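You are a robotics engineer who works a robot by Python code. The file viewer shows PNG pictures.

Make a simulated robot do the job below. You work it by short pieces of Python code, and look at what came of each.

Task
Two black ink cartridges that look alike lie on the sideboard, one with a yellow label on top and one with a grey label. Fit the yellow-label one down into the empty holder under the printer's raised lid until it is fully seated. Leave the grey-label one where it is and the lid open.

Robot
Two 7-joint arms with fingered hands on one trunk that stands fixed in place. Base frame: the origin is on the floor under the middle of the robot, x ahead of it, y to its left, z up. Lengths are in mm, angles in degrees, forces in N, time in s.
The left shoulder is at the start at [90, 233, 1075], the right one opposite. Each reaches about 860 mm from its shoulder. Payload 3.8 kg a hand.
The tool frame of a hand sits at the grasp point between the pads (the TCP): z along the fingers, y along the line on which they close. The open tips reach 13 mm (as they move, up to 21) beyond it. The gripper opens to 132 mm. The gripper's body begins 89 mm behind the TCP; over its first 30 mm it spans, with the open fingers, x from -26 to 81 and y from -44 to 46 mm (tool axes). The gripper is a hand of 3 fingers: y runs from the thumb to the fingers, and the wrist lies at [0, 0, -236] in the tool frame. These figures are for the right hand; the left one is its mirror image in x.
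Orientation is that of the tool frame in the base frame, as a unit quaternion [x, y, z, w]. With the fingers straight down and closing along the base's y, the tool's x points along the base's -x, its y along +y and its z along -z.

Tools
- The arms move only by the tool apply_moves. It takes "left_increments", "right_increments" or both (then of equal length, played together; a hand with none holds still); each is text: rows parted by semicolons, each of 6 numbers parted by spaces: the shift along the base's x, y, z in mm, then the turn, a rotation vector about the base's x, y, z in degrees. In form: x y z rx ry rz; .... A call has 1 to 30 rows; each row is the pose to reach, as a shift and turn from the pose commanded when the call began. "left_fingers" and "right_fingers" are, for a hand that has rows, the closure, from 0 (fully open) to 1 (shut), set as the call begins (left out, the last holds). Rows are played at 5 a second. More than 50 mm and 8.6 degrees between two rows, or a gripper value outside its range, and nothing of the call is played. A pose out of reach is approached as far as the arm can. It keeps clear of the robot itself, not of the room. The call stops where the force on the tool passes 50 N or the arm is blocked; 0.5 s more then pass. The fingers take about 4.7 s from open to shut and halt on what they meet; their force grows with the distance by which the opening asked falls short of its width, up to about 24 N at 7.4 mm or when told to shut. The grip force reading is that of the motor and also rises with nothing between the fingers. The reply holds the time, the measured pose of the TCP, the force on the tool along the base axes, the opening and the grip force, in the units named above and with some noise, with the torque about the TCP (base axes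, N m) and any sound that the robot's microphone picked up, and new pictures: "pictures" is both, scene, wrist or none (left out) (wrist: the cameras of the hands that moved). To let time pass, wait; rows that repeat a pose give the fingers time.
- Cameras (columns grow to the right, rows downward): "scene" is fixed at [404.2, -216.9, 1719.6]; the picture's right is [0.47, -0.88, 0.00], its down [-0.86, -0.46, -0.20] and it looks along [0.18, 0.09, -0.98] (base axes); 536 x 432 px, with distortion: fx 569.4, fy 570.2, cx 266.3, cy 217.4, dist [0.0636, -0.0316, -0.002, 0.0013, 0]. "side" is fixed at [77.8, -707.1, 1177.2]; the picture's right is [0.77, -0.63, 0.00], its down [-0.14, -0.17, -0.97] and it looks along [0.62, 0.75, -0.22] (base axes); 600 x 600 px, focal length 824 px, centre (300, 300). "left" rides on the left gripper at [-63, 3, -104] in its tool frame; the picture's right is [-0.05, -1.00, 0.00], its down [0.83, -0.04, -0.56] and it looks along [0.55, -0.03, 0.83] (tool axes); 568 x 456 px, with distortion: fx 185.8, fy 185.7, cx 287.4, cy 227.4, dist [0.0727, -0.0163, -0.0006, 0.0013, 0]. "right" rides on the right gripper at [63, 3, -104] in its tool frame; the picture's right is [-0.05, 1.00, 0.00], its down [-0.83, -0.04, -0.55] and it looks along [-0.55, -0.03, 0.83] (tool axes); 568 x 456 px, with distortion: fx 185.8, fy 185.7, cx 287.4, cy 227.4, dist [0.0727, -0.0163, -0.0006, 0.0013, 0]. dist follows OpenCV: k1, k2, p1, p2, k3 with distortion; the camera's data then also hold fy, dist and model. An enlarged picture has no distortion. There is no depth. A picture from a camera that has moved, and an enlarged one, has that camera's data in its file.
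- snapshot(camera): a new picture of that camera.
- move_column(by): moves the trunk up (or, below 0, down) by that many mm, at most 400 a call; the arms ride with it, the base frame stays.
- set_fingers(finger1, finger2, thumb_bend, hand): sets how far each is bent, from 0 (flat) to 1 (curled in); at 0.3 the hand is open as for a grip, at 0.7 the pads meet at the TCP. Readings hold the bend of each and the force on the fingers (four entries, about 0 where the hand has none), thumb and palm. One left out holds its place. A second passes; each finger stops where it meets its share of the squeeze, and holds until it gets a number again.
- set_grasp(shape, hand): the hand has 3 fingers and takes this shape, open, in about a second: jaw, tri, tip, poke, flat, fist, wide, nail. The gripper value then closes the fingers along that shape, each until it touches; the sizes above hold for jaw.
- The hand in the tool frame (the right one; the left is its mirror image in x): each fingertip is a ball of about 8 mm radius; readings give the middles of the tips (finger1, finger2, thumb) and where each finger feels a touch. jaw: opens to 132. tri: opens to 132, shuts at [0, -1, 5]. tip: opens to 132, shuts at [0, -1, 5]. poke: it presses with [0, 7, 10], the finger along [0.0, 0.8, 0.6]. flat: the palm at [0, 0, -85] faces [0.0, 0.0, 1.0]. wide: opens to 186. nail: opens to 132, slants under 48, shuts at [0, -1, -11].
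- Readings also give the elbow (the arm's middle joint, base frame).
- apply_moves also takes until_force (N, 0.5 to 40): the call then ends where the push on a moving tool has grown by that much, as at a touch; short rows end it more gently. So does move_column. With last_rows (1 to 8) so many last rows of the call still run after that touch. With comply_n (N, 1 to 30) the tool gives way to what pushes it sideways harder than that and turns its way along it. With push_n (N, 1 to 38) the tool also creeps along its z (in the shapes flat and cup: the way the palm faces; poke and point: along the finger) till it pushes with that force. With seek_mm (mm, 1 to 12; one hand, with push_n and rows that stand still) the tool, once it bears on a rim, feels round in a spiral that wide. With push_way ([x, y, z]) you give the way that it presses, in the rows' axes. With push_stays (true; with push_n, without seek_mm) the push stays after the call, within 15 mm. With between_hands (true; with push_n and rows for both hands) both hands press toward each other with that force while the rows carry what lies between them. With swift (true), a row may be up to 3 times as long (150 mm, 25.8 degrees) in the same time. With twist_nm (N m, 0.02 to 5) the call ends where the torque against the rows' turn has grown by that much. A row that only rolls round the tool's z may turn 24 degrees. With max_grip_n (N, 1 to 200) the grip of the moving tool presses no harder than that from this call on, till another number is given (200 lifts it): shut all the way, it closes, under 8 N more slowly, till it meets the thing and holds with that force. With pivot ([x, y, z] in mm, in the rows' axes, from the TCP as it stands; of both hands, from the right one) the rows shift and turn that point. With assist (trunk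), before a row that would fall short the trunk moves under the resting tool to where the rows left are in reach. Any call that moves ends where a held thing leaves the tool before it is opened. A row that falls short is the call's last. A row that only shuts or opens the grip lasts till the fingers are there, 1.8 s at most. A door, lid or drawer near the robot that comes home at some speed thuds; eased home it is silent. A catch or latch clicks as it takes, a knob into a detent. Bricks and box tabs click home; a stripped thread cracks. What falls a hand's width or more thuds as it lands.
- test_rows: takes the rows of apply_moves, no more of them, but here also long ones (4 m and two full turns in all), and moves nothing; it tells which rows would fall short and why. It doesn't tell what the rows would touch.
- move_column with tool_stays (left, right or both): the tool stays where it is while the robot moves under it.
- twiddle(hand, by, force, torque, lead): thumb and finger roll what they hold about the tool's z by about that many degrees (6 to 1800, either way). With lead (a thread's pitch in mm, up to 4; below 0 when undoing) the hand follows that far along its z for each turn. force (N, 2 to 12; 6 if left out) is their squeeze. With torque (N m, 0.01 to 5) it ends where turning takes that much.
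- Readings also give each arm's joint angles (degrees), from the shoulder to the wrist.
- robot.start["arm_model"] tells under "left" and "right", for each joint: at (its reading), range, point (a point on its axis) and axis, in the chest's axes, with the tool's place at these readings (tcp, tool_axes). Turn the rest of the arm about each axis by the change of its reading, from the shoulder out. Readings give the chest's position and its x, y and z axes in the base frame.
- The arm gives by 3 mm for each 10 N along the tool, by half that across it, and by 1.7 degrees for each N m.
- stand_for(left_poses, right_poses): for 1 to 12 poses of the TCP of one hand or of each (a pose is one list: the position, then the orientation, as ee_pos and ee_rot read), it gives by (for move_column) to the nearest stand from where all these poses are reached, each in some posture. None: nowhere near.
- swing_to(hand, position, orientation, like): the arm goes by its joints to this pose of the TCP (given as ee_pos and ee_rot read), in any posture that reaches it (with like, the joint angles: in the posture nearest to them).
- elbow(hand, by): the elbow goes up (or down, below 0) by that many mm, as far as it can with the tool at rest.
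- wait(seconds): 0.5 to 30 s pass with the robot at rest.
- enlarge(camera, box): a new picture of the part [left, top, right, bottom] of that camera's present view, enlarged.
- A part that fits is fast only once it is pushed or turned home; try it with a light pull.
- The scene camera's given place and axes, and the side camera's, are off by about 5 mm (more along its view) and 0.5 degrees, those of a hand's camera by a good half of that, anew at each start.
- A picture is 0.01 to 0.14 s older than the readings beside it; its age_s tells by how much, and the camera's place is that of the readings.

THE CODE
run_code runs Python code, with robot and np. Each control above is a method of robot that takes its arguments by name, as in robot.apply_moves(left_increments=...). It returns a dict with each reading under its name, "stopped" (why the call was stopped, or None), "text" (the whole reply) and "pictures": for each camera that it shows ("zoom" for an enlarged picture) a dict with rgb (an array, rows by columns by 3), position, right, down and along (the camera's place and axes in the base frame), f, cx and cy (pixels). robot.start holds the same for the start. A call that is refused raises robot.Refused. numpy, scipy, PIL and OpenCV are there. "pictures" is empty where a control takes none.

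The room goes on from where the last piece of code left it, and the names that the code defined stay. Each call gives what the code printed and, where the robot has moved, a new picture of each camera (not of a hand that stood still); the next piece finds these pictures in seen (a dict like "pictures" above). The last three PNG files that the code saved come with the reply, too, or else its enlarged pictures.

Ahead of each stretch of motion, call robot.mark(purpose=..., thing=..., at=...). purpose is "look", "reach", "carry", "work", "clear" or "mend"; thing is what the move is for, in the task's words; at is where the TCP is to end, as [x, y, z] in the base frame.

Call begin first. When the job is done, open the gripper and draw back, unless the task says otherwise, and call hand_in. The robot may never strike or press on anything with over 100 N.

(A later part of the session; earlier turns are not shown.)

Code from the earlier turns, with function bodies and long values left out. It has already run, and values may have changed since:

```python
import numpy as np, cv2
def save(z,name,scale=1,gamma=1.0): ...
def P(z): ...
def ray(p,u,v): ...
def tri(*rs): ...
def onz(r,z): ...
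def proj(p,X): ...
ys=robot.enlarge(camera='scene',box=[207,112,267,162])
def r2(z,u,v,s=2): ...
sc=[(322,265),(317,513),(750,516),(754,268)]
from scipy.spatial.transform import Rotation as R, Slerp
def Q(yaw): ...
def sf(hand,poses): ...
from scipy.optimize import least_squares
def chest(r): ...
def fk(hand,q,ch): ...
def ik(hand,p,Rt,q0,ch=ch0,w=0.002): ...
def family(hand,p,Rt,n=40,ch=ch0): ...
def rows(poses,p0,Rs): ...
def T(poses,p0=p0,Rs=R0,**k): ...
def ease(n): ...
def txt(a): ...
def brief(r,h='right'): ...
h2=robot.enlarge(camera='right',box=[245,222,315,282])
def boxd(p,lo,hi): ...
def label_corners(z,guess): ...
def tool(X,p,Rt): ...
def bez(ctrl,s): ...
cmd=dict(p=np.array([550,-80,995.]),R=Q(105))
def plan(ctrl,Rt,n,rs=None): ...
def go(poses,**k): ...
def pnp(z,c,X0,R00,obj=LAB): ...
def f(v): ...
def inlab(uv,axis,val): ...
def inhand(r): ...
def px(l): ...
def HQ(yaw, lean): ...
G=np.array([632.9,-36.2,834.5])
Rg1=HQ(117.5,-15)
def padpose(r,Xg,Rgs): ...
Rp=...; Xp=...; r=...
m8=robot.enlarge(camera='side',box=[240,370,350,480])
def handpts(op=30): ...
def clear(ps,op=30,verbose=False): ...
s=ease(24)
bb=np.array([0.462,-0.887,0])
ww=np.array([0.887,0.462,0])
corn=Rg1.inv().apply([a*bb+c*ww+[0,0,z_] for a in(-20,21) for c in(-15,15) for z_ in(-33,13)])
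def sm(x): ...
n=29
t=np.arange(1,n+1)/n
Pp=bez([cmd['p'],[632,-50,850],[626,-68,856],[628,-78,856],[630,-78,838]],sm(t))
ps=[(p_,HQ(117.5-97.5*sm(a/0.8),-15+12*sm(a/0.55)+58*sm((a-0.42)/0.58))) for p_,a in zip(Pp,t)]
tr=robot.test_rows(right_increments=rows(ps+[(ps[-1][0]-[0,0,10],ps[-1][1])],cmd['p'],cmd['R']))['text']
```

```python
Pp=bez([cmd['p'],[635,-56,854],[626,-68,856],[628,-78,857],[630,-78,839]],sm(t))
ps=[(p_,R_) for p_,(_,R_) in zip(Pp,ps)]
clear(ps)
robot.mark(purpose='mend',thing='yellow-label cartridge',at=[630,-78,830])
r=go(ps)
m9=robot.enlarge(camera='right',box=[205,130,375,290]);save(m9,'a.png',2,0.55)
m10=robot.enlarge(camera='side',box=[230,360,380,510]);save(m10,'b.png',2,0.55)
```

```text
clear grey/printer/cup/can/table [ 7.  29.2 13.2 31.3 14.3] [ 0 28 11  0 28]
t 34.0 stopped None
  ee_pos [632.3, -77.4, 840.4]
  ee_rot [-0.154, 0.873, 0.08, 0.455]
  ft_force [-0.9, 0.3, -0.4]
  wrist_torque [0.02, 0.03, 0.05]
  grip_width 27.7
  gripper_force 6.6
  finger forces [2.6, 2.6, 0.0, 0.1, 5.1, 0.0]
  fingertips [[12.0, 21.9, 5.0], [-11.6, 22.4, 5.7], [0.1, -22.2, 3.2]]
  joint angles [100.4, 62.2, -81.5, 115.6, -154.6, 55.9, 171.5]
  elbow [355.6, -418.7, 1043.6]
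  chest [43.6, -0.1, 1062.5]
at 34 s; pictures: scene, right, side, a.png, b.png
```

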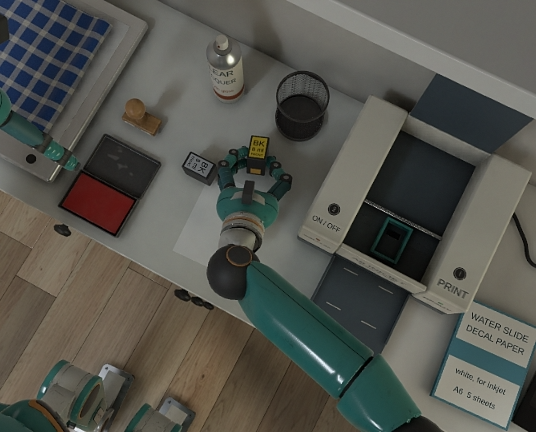

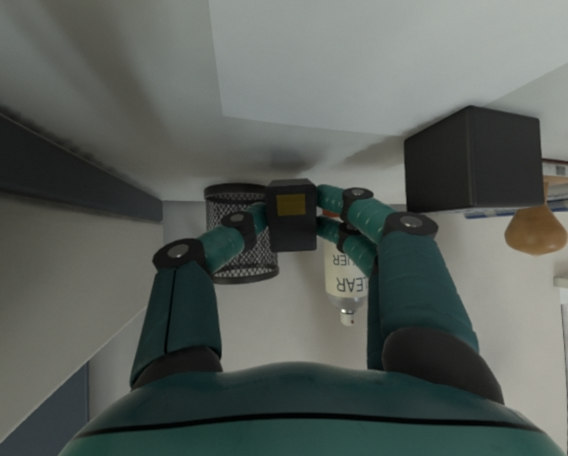

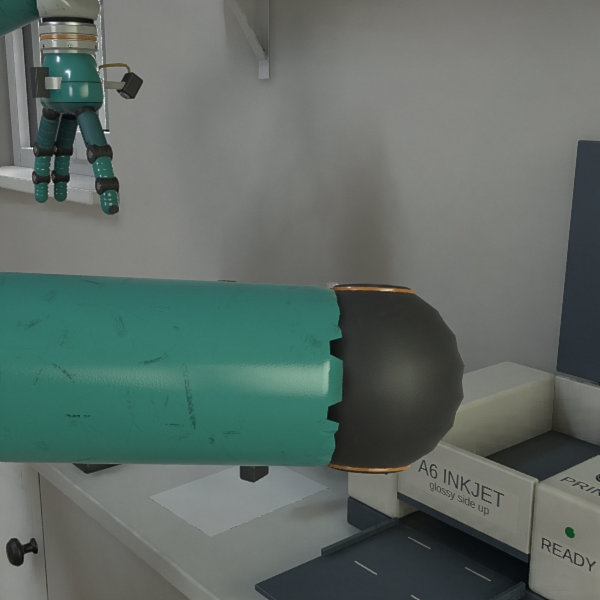

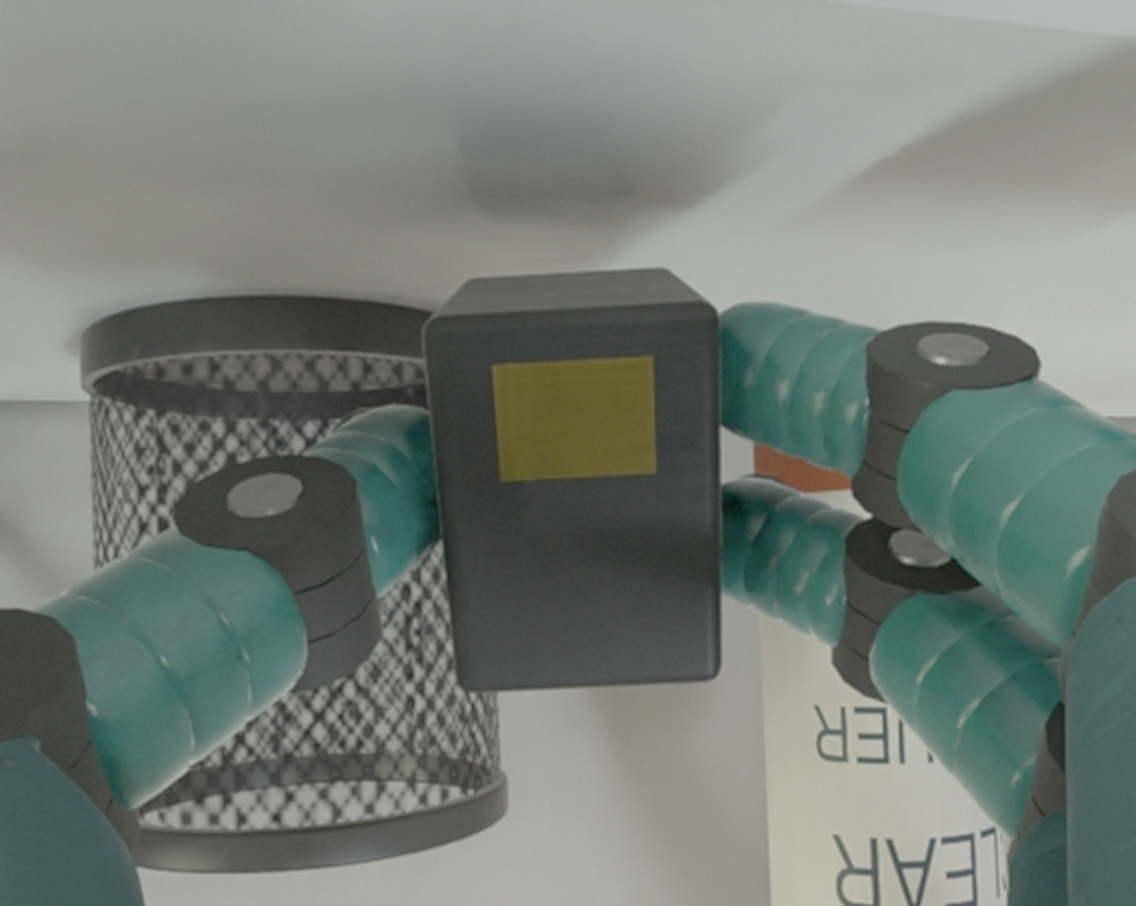

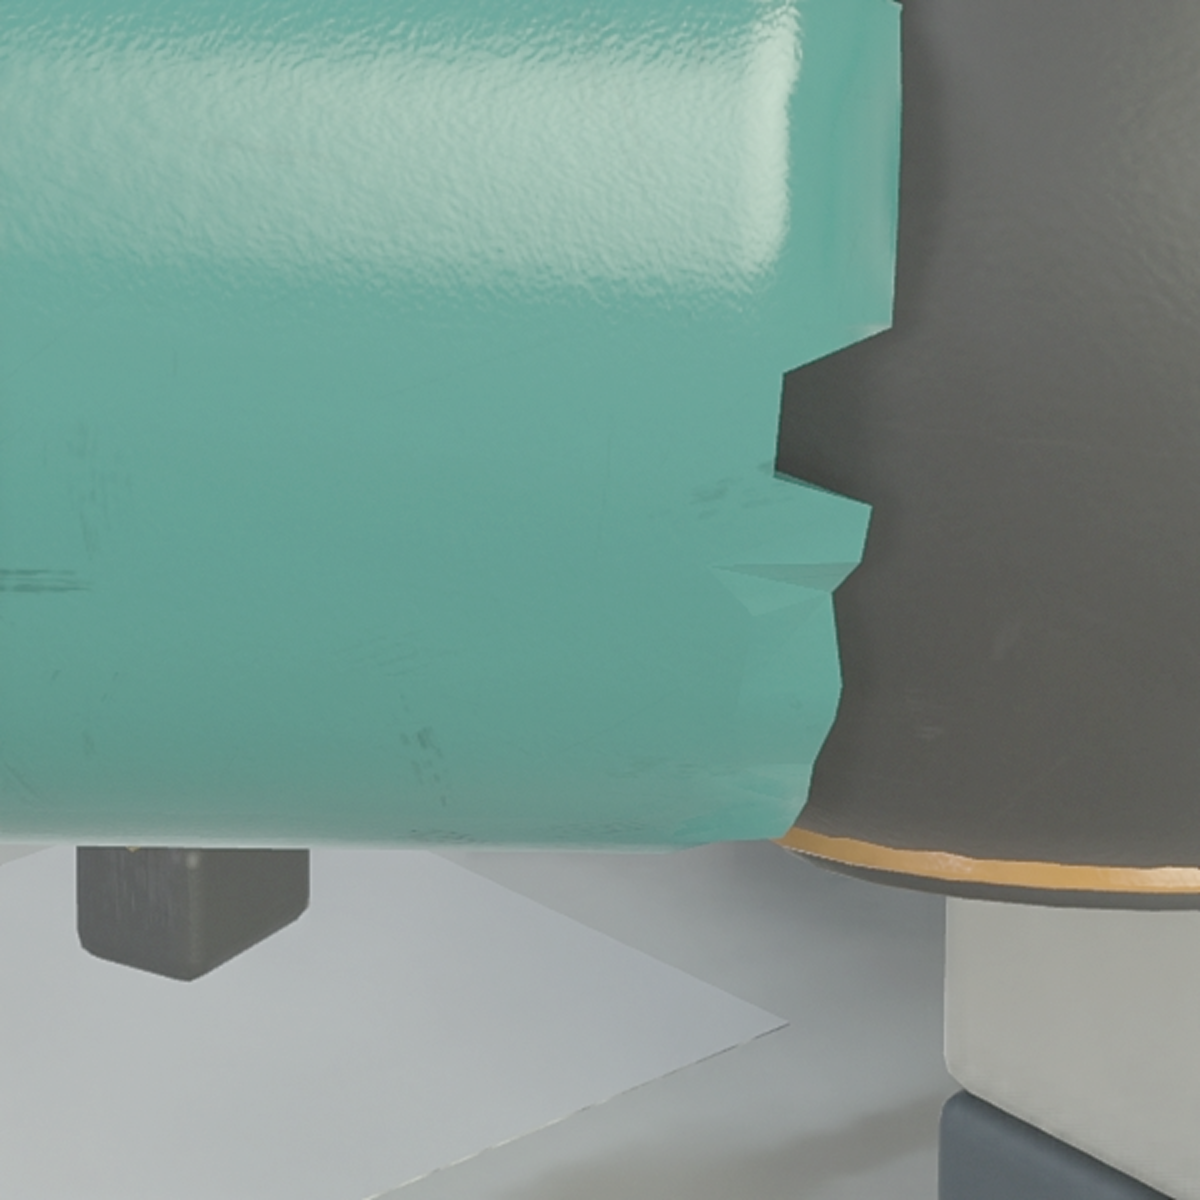

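```python
robot.mark(purpose='mend',thing='yellow-label cartridge',at=[632,-77,828])
r=go([(cmd['p']-[0,0,d_],cmd['R']) for d_ in (2.5,5,7,8.5,10,11.5,13)],until_force=2.5)
m9=robot.enlarge(camera='right',box=[205,130,375,290]);save(m9,'a.png',2,0.55)
r=go([(cmd['p'],cmd['R'])],right_fingers=0.66)
m10=robot.enlarge(camera='right',box=[205,130,375,290]);save(m10,'b.png',2,0.55)
m11=robot.enlarge(camera='scene',box=[215,120,305,200]);save(m11,'c.png',2,0.55)
```

```text
t 35.9 stopped None
  ee_pos [630.1, -77.1, 827.7]
  ee_rot [-0.154, 0.873, 0.08, 0.455]
  ft_force [1.0, 0.0, 0.0]
  wrist_torque [-0.01, -0.02, -0.02]
  grip_width 27.5
  gripper_force 7.0
  finger forces [2.6, 2.8, 0.0, 0.0, 5.4, 0.0]
  fingertips [[12.1, 21.7, 4.8], [-11.9, 20.8, 4.7], [0.1, -22.2, 3.2]]
  joint angles [88.9, 59.3, -68.6, 114.7, -155.8, 59.1, 162.6]
  elbow [346.4, -423.0, 996.4]
  chest [43.6, -0.1, 1062.0]
t 37.0 stopped None
  ee_pos [630.1, -77.1, 827.4]
  ee_rot [-0.155, 0.874, 0.08, 0.454]
  ft_force [-0.5, 0.8, -0.1]
  wrist_torque [-0.01, 0.01, -0.01]
  grip_width 44.0
  gripper_force 0.1
  finger forces [0.0, 0.0, 0.1, 0.1, 0.0, 0.1]
  fingertips [[12.0, 29.5, 6.0], [-12.7, 30.0, 4.9], [-0.3, -31.0, 3.4]]
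  joint angles [88.9, 59.2, -68.6, 114.7, -155.7, 59.1, 162.6]
  elbow [346.4, -423.0, 996.4]
  chest [43.6, -0.1, 1062.0]
at 37 s; pictures: scene, right, side, a.png, b.png, c.png
```

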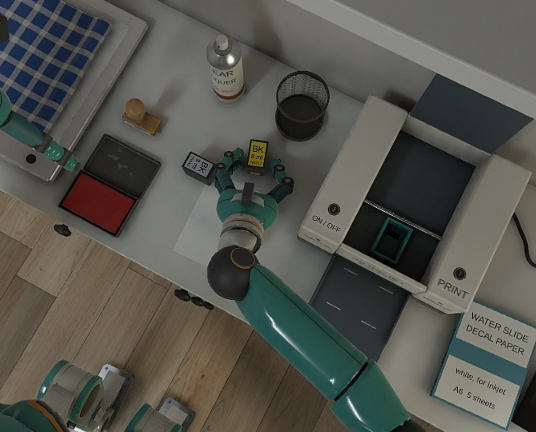

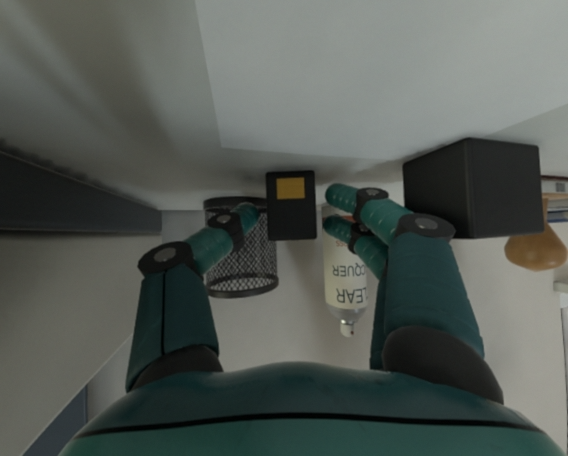

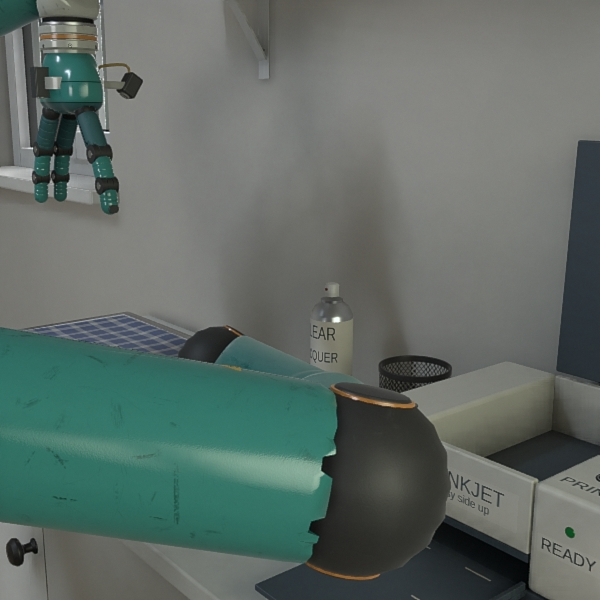

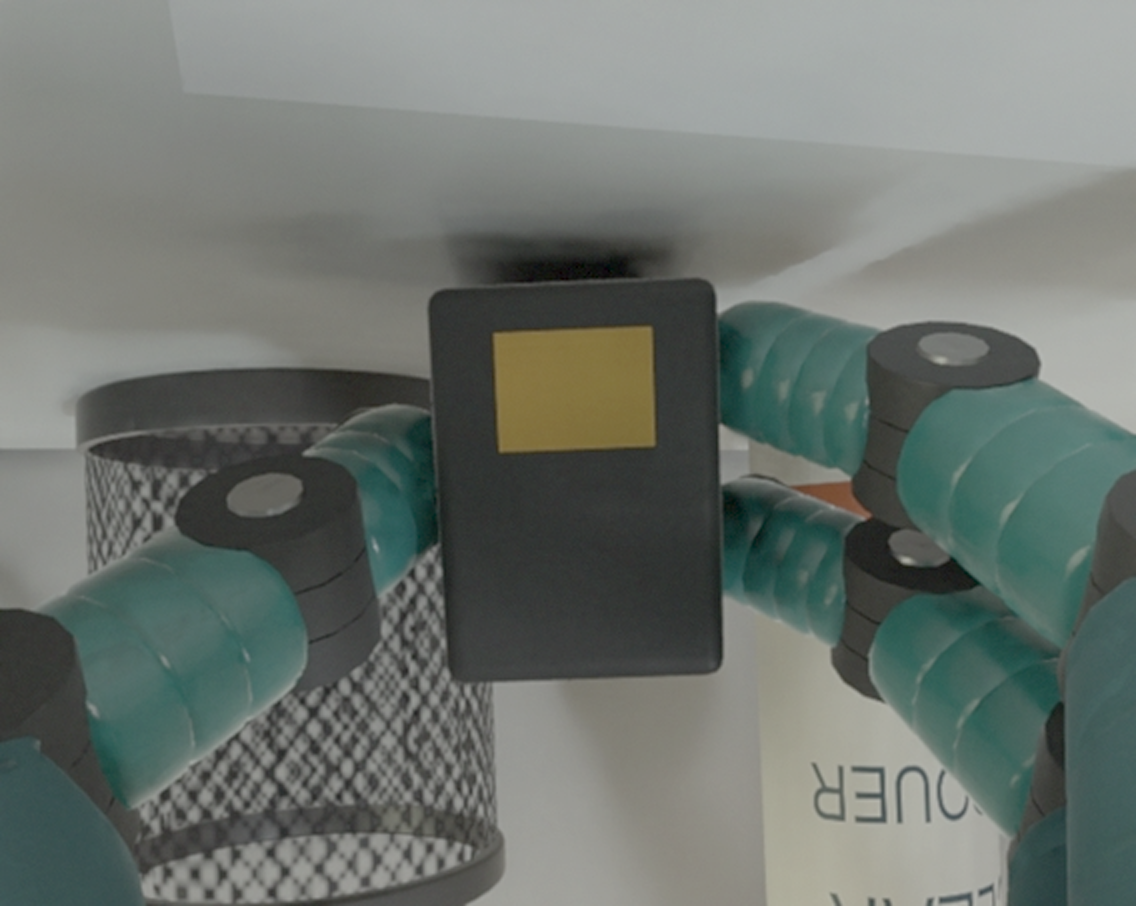

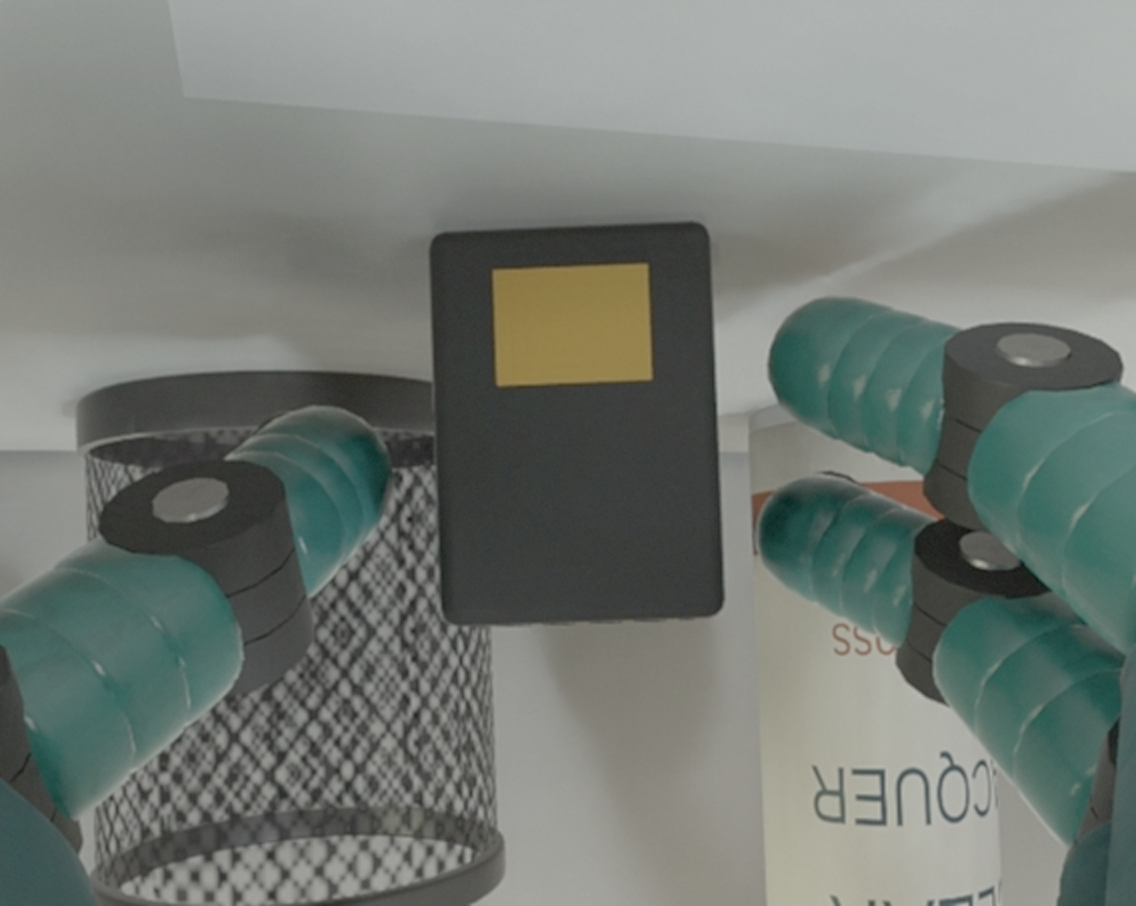

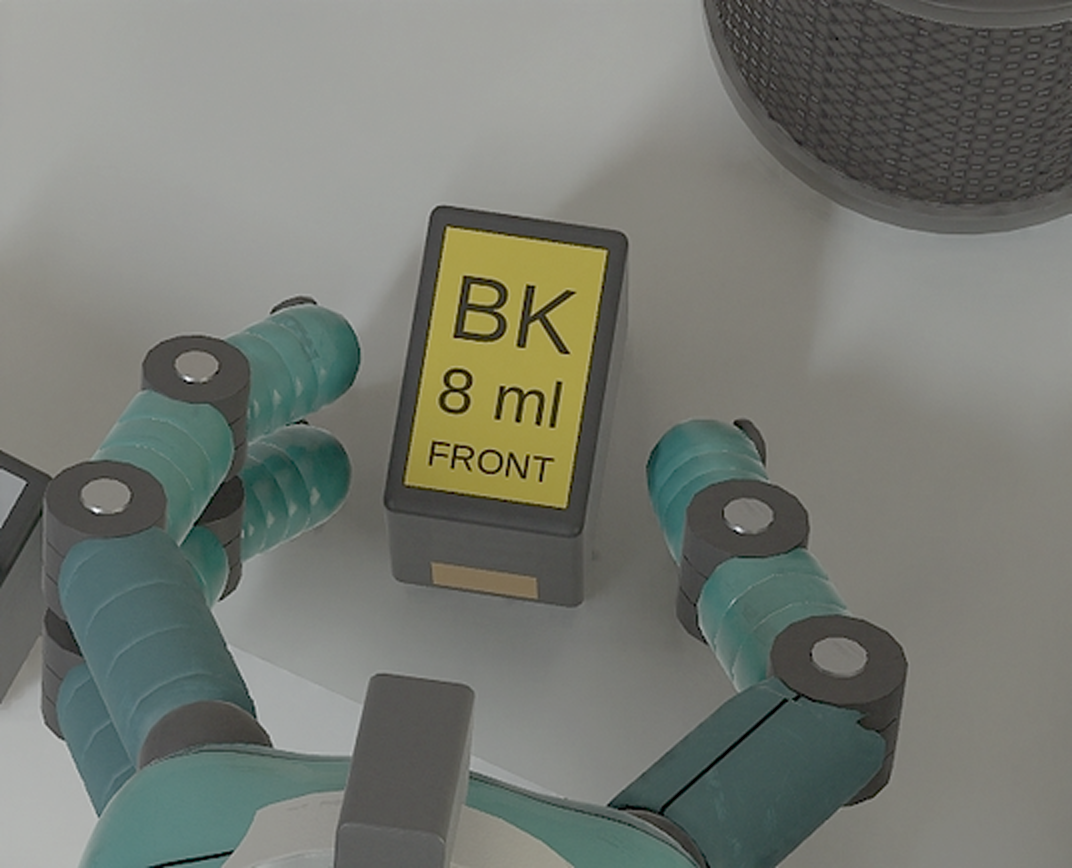

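```python
pc=np.array(r['right_ee_pos']);Rc=R.from_quat(r['right_ee_rot'])
PF=np.array([[-23,-8,-36],[-23,8,-36],[-23,8,-24],[-23,-8,-24.]])
cpx=px([(492,269),(648,263),(652,380),(497,386)])
Rz=R.from_euler('z',20,degrees=True)
s_=least_squares(lambda v:(proj(m10,Rz.apply(PF)+v)-cpx).ravel(),[638,-74,841]);print('by pad',s_.x,'less bias',s_.x-Rc.apply([1.9,2.6,1.0]))
Ls=np.array([onz(r2(m11,*uv),841) for uv in ((607,249),(447,226),(403,485),(567,508))])
L0=np.array([onz(r2(ys,*uv),841) for uv in sc])
d=(Ls[0]+Ls[1]-Ls[2]-Ls[3]);d0=(L0[0]+L0[1]-L0[2]-L0[3])
print('by scene',Ls.mean(0)-L0.mean(0)+[653.9,-28.8,841],np.degrees(np.arctan2(d[1],d[0])-np.arctan2(d0[1],d0[0]))+117.4)
Xc=s_.x-Rc.apply([1.9,2.6,1.0])
G2=np.array([Xc[0]-0.7,Xc[1]-0.7,833.0])
n=12;s=ease(n)
ps=[(p_,HQ(20,55*(1-a))) for p_,a in zip(bez([cmd['p'],G2+[-3,-1,2],G2],s),s)]
clear(ps,44)
T(ps+[(G2+[0,0,60],HQ(20,0)),([625,-110,970],Q(10)),([618,-265,970],Q(0)),([618,-319,940],Q(0)),([618,-319,880],Q(0))],cmd['p'],cmd['R'])
```

```text
by pad [640.7 -71.2 839.2] less bias [641.9 -73.6 841.3]
by scene [640.6 -73.1 841. ] 19.171090521446303
clear grey/printer/cup/can/table [ 6.  29.5 30.8 64.2  1.7] [ 1  0 11 11  0]
every row is in reach
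right fingertips at the last pose, as now bent (base frame): [[606.0, -289.0, 874.0], [630.0, -289.0, 875.0], [618.0, -350.0, 876.0]]
at 37 s; pictures: scene, side
```

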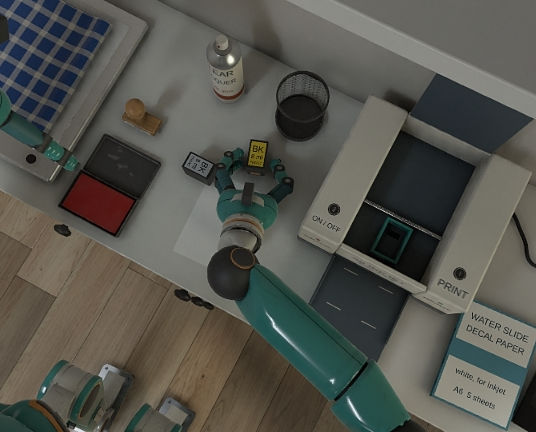

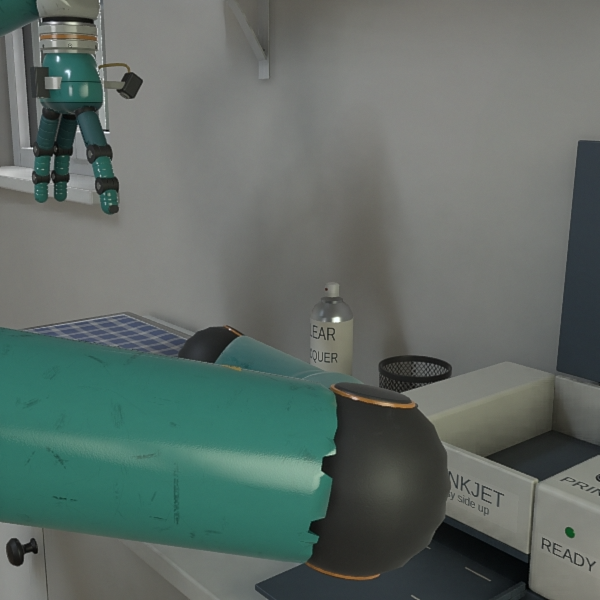

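```python
robot.mark(purpose='reach',thing='yellow-label cartridge',at=G2.round(0).tolist())
r=go(ps)
g=inhand(r)
pc=np.array(r['right_ee_pos']);Rc=R.from_quat(r['right_ee_rot']);tt=tool(g[1],pc,Rc)
if r['stopped'] is None and abs(tt[1]-2.6)<2.5 and abs(tt[0]-1.9)<3.5 and -10<tt[2]<-4.5:
    r=go([(cmd['p'],cmd['R'])],right_fingers=0.84,max_grip_n=7)
    g=inhand(r)
m8=robot.enlarge(camera='side',box=[270,370,380,480]);save(m8,'b.png',2,0.55);save(g[0],'a.png',2,0.55)
```

```text
t 39.9 stopped None
  ee_pos [641.7, -73.1, 833.6]
  ee_rot [-0.175, 0.985, -0.001, 0.002]
  ft_force [-0.1, -0.3, -0.5]
  wrist_torque [0.03, 0.02, 0.01]
  grip_width 44.5
  gripper_force 0.0
  finger forces [0.0, 0.1, 0.0, 0.0, 0.1, 0.1]
  fingertips [[12.3, 30.2, 6.9], [-12.7, 30.0, 4.9], [-0.3, -31.0, 3.4]]
  joint angles [112.2, 35.3, -69.9, 57.1, -93.5, 92.1, 115.9]
  elbow [411.7, -266.4, 1061.0]
  chest [43.6, -0.2, 1061.8]
cartridge top [640.5 -71.7 839.6] euler [ 0.2  0.1 19.2] err 0.05 in tool [ 0.6  1.7 -6. ] [ 0.4  0.3 -1. ]
t 41.2 stopped None
  ee_pos [641.7, -73.2, 833.4]
  ee_rot [-0.174, 0.985, -0.001, 0.002]
  ft_force [-0.6, -0.1, 0.3]
  wrist_torque [0.0, 0.02, -0.02]
  grip_width 27.3
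  gripper_force 7.0
  finger forces [3.0, 2.7, 0.0, 0.0, 5.6, 0.1]
  fingertips [[11.7, 20.7, 5.3], [-12.4, 20.5, 5.0], [0.4, -22.4, 3.3]]
  joint angles [112.2, 35.3, -69.9, 57.3, -93.5, 92.0, 116.0]
  elbow [411.7, -266.4, 1061.0]
  chest [43.6, -0.1, 1061.8]
cartridge top [640.9 -72.6 839.8] euler [-0.4 -0.4 20.3] err 0.14 in tool [ 0.6  0.8 -6.4] [-0.3 -0.2  0.3]
at 41 s; pictures: scene, right, side, b.png, a.png
```

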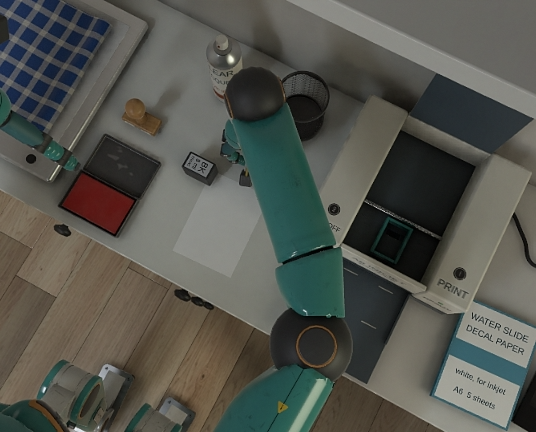

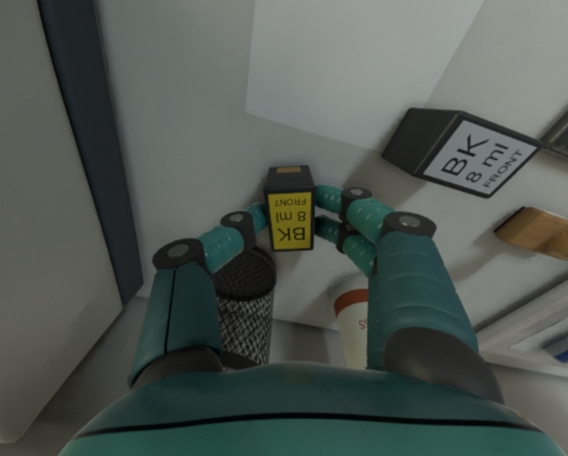

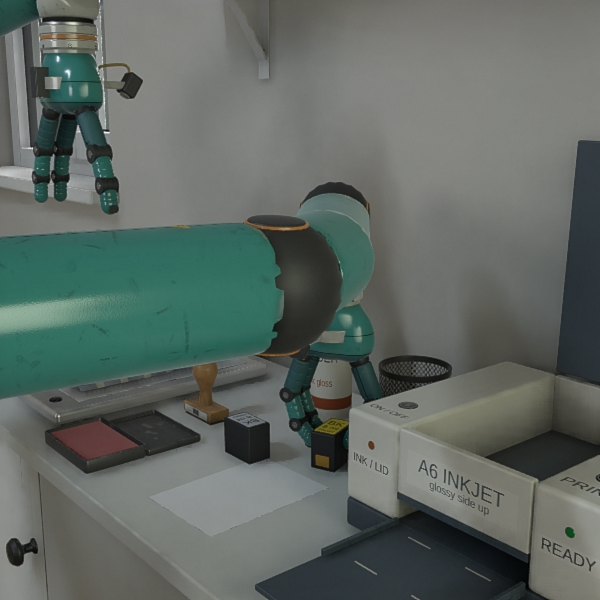

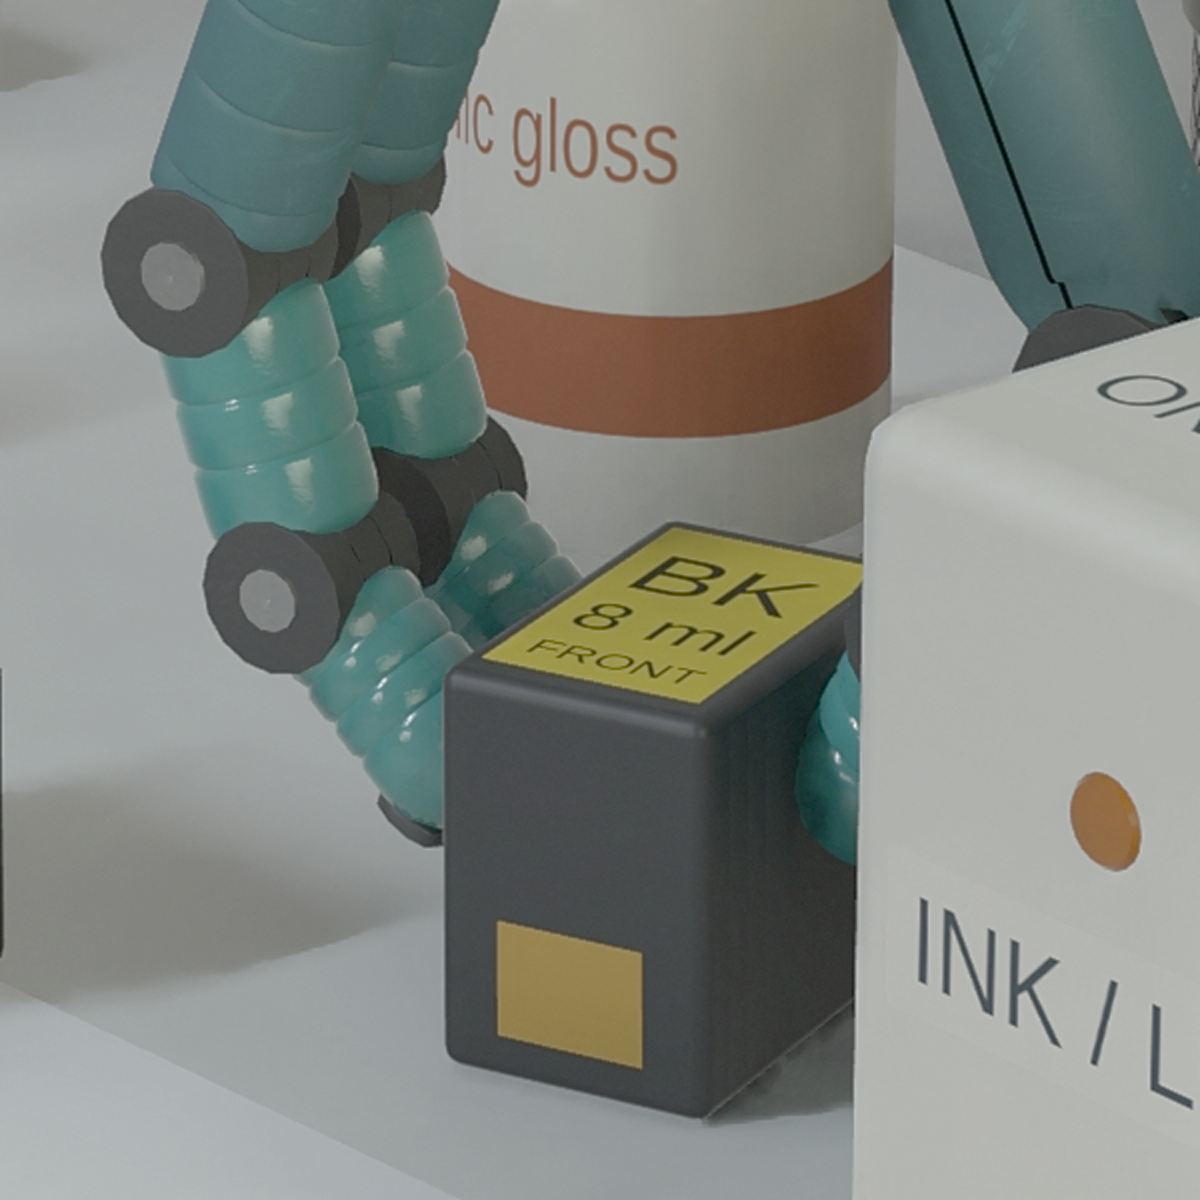

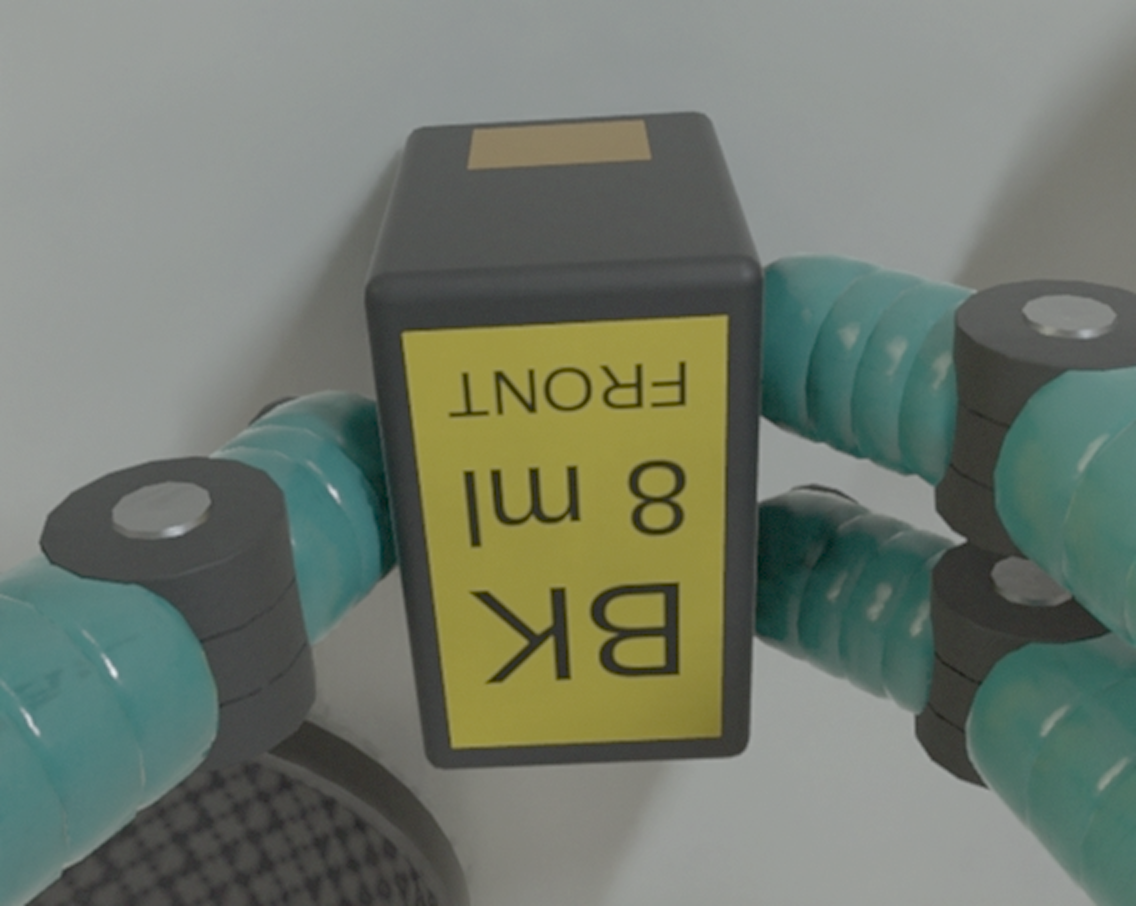

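```python
robot.mark(purpose='carry',thing='yellow-label cartridge',at=[618,-319,885])
def rel(g):
    p=P(g[0]);M=np.array([p['right'],p['down'],p['along']]);return M@(g[1]-p['position']),R.from_matrix(M)*g[2]
a0=rel(g)
r=go([(cmd['p']+[0,0,d_],cmd['R']) for d_ in (2,5,9,12)])
g=inhand(r);a1=rel(g);dr=(np.linalg.norm(a1[0]-a0[0]),np.degrees((a1[1]*a0[1].inv()).magnitude()));print('drift',dr)
ps=plan([[640,-70,950],[632,-75,1000],[620,-160,990],[618,-265,970]],Q(0),20)
clear(ps)
print('cartridge to printer',min(boxd(p_+[0,-18,-35],[562,-455,797],[795,-184,915]) for p_,_ in ps))
tr=robot.test_rows(right_increments=rows(ps,cmd['p'],cmd['R']))['text'];print(tr)
if r['stopped'] is None and dr[0]<1.5 and dr[1]<3 and tr.startswith('every row'):
    r=go(ps)
    if r['stopped'] is None: g=inhand(r)
```

```text
t 42.3 stopped None
  ee_pos [640.9, -72.7, 844.8]
  ee_rot [-0.174, 0.985, -0.001, 0.003]
  ft_force [0.2, 0.2, -0.1]
  wrist_torque [0.0, -0.02, 0.03]
  grip_width 26.3
  gripper_force 6.7
  finger forces [3.3, 2.8, 0.0, 0.1, 6.0, 0.0]
  fingertips [[11.7, 20.7, 5.3], [-12.4, 20.5, 5.0], [0.4, -22.4, 3.3]]
  joint angles [113.1, 35.7, -69.5, 57.3, -93.1, 93.0, 116.0]
  elbow [411.7, -266.9, 1066.0]
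  chest [43.6, -0.1, 1061.8]
cartridge top [641.3 -73.  851. ] euler [-0.7  0.7 20.1] err 0.16 in tool [-0.3 -0.4 -6.2] [-0.5  1.   0.1]
drift (np.float64(0.330447090400458), np.float64(1.171932527801484))
clear grey/printer/cup/can/table [21.2 42.  31.2 64.1 31. ] [ 0 19  0  1  0]
cartridge to printer 20.0
every row is in reach
right fingertips at the last pose, as now bent (base frame): [[606.0, -244.0, 965.0], [630.0, -244.0, 965.0], [618.0, -287.0, 966.0]]
t 46.6 stopped None
  ee_pos [618.2, -265.5, 970.1]
  ee_rot [-0.001, 1.0, 0.001, 0.0]
  ft_force [0.6, 0.2, 0.0]
  wrist_torque [-0.01, 0.02, 0.05]
  grip_width 26.3
  gripper_force 6.8
  finger forces [3.3, 2.8, 0.1, 0.0, 6.0, 0.1]
  fingertips [[11.7, 20.7, 5.3], [-12.4, 20.5, 5.0], [0.4, -22.4, 3.3]]
  joint angles [118.3, 63.3, -68.5, 68.9, -83.8, 103.3, 123.5]
  elbow [361.8, -398.6, 1134.7]
  chest [43.3, -0.3, 1063.2]
cartridge top [ 617.7 -264.2  977.6] euler [-0.2  0.9  0.3] err 0.14 in tool [ 0.5  1.4 -7.5] [-0.4  0.9  0.2]
at 47 s; pictures: scene, right, side, 119_zoom.png, 122_zoom.png
```

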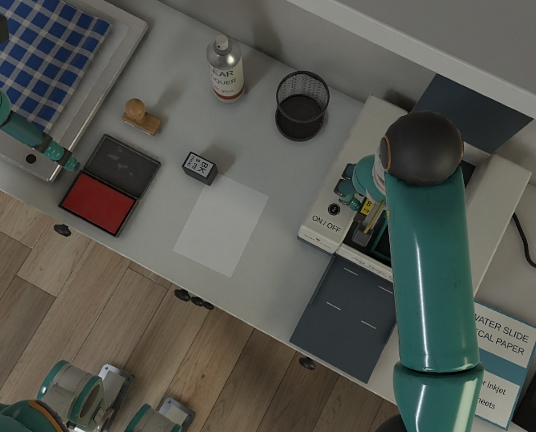

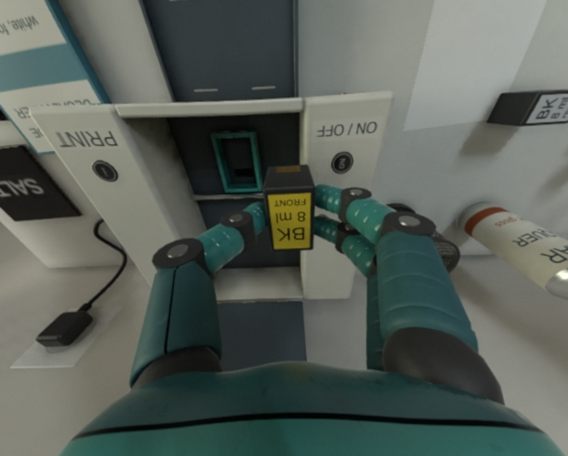

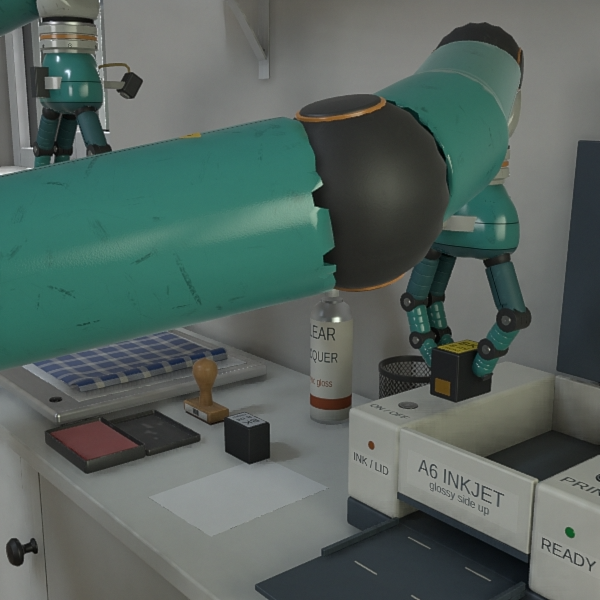

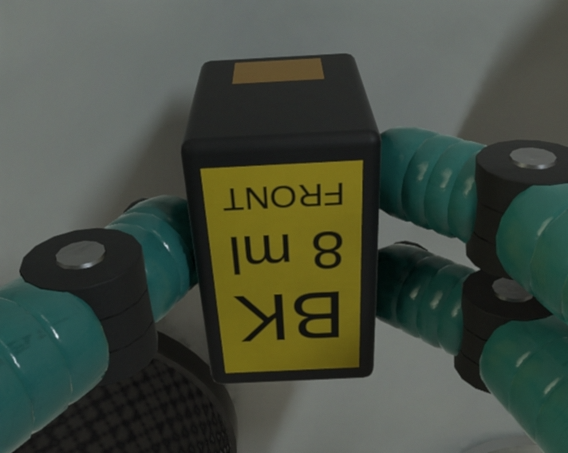

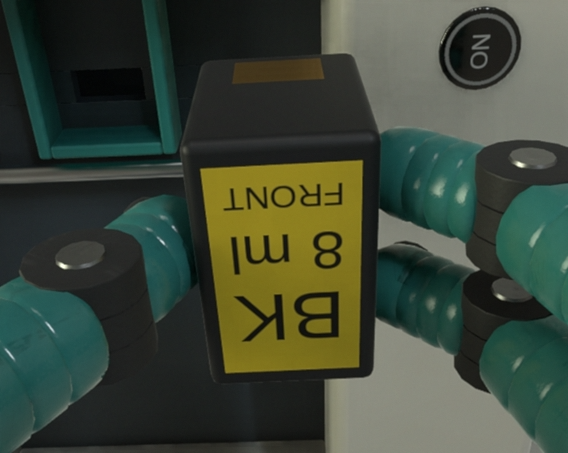

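```python
h3=robot.enlarge(camera='right',box=[190,122,290,202]);save(h3,'a.png',2,0.55)
h4=robot.enlarge(camera='right',box=[100,85,330,270]);save(h4,'b.png',2,0.55)
save(h2,'c.png',2,0.55)
print(P(h3)['position'],P(h4)['position'],P(g[0])['position'])
```

```text
[ 555.4 -263.1 1075. ] [ 555.4 -263.1 1075. ] [ 555.4 -263.1 1075. ]
at 47 s; pictures: a.png, b.png, c.png
```

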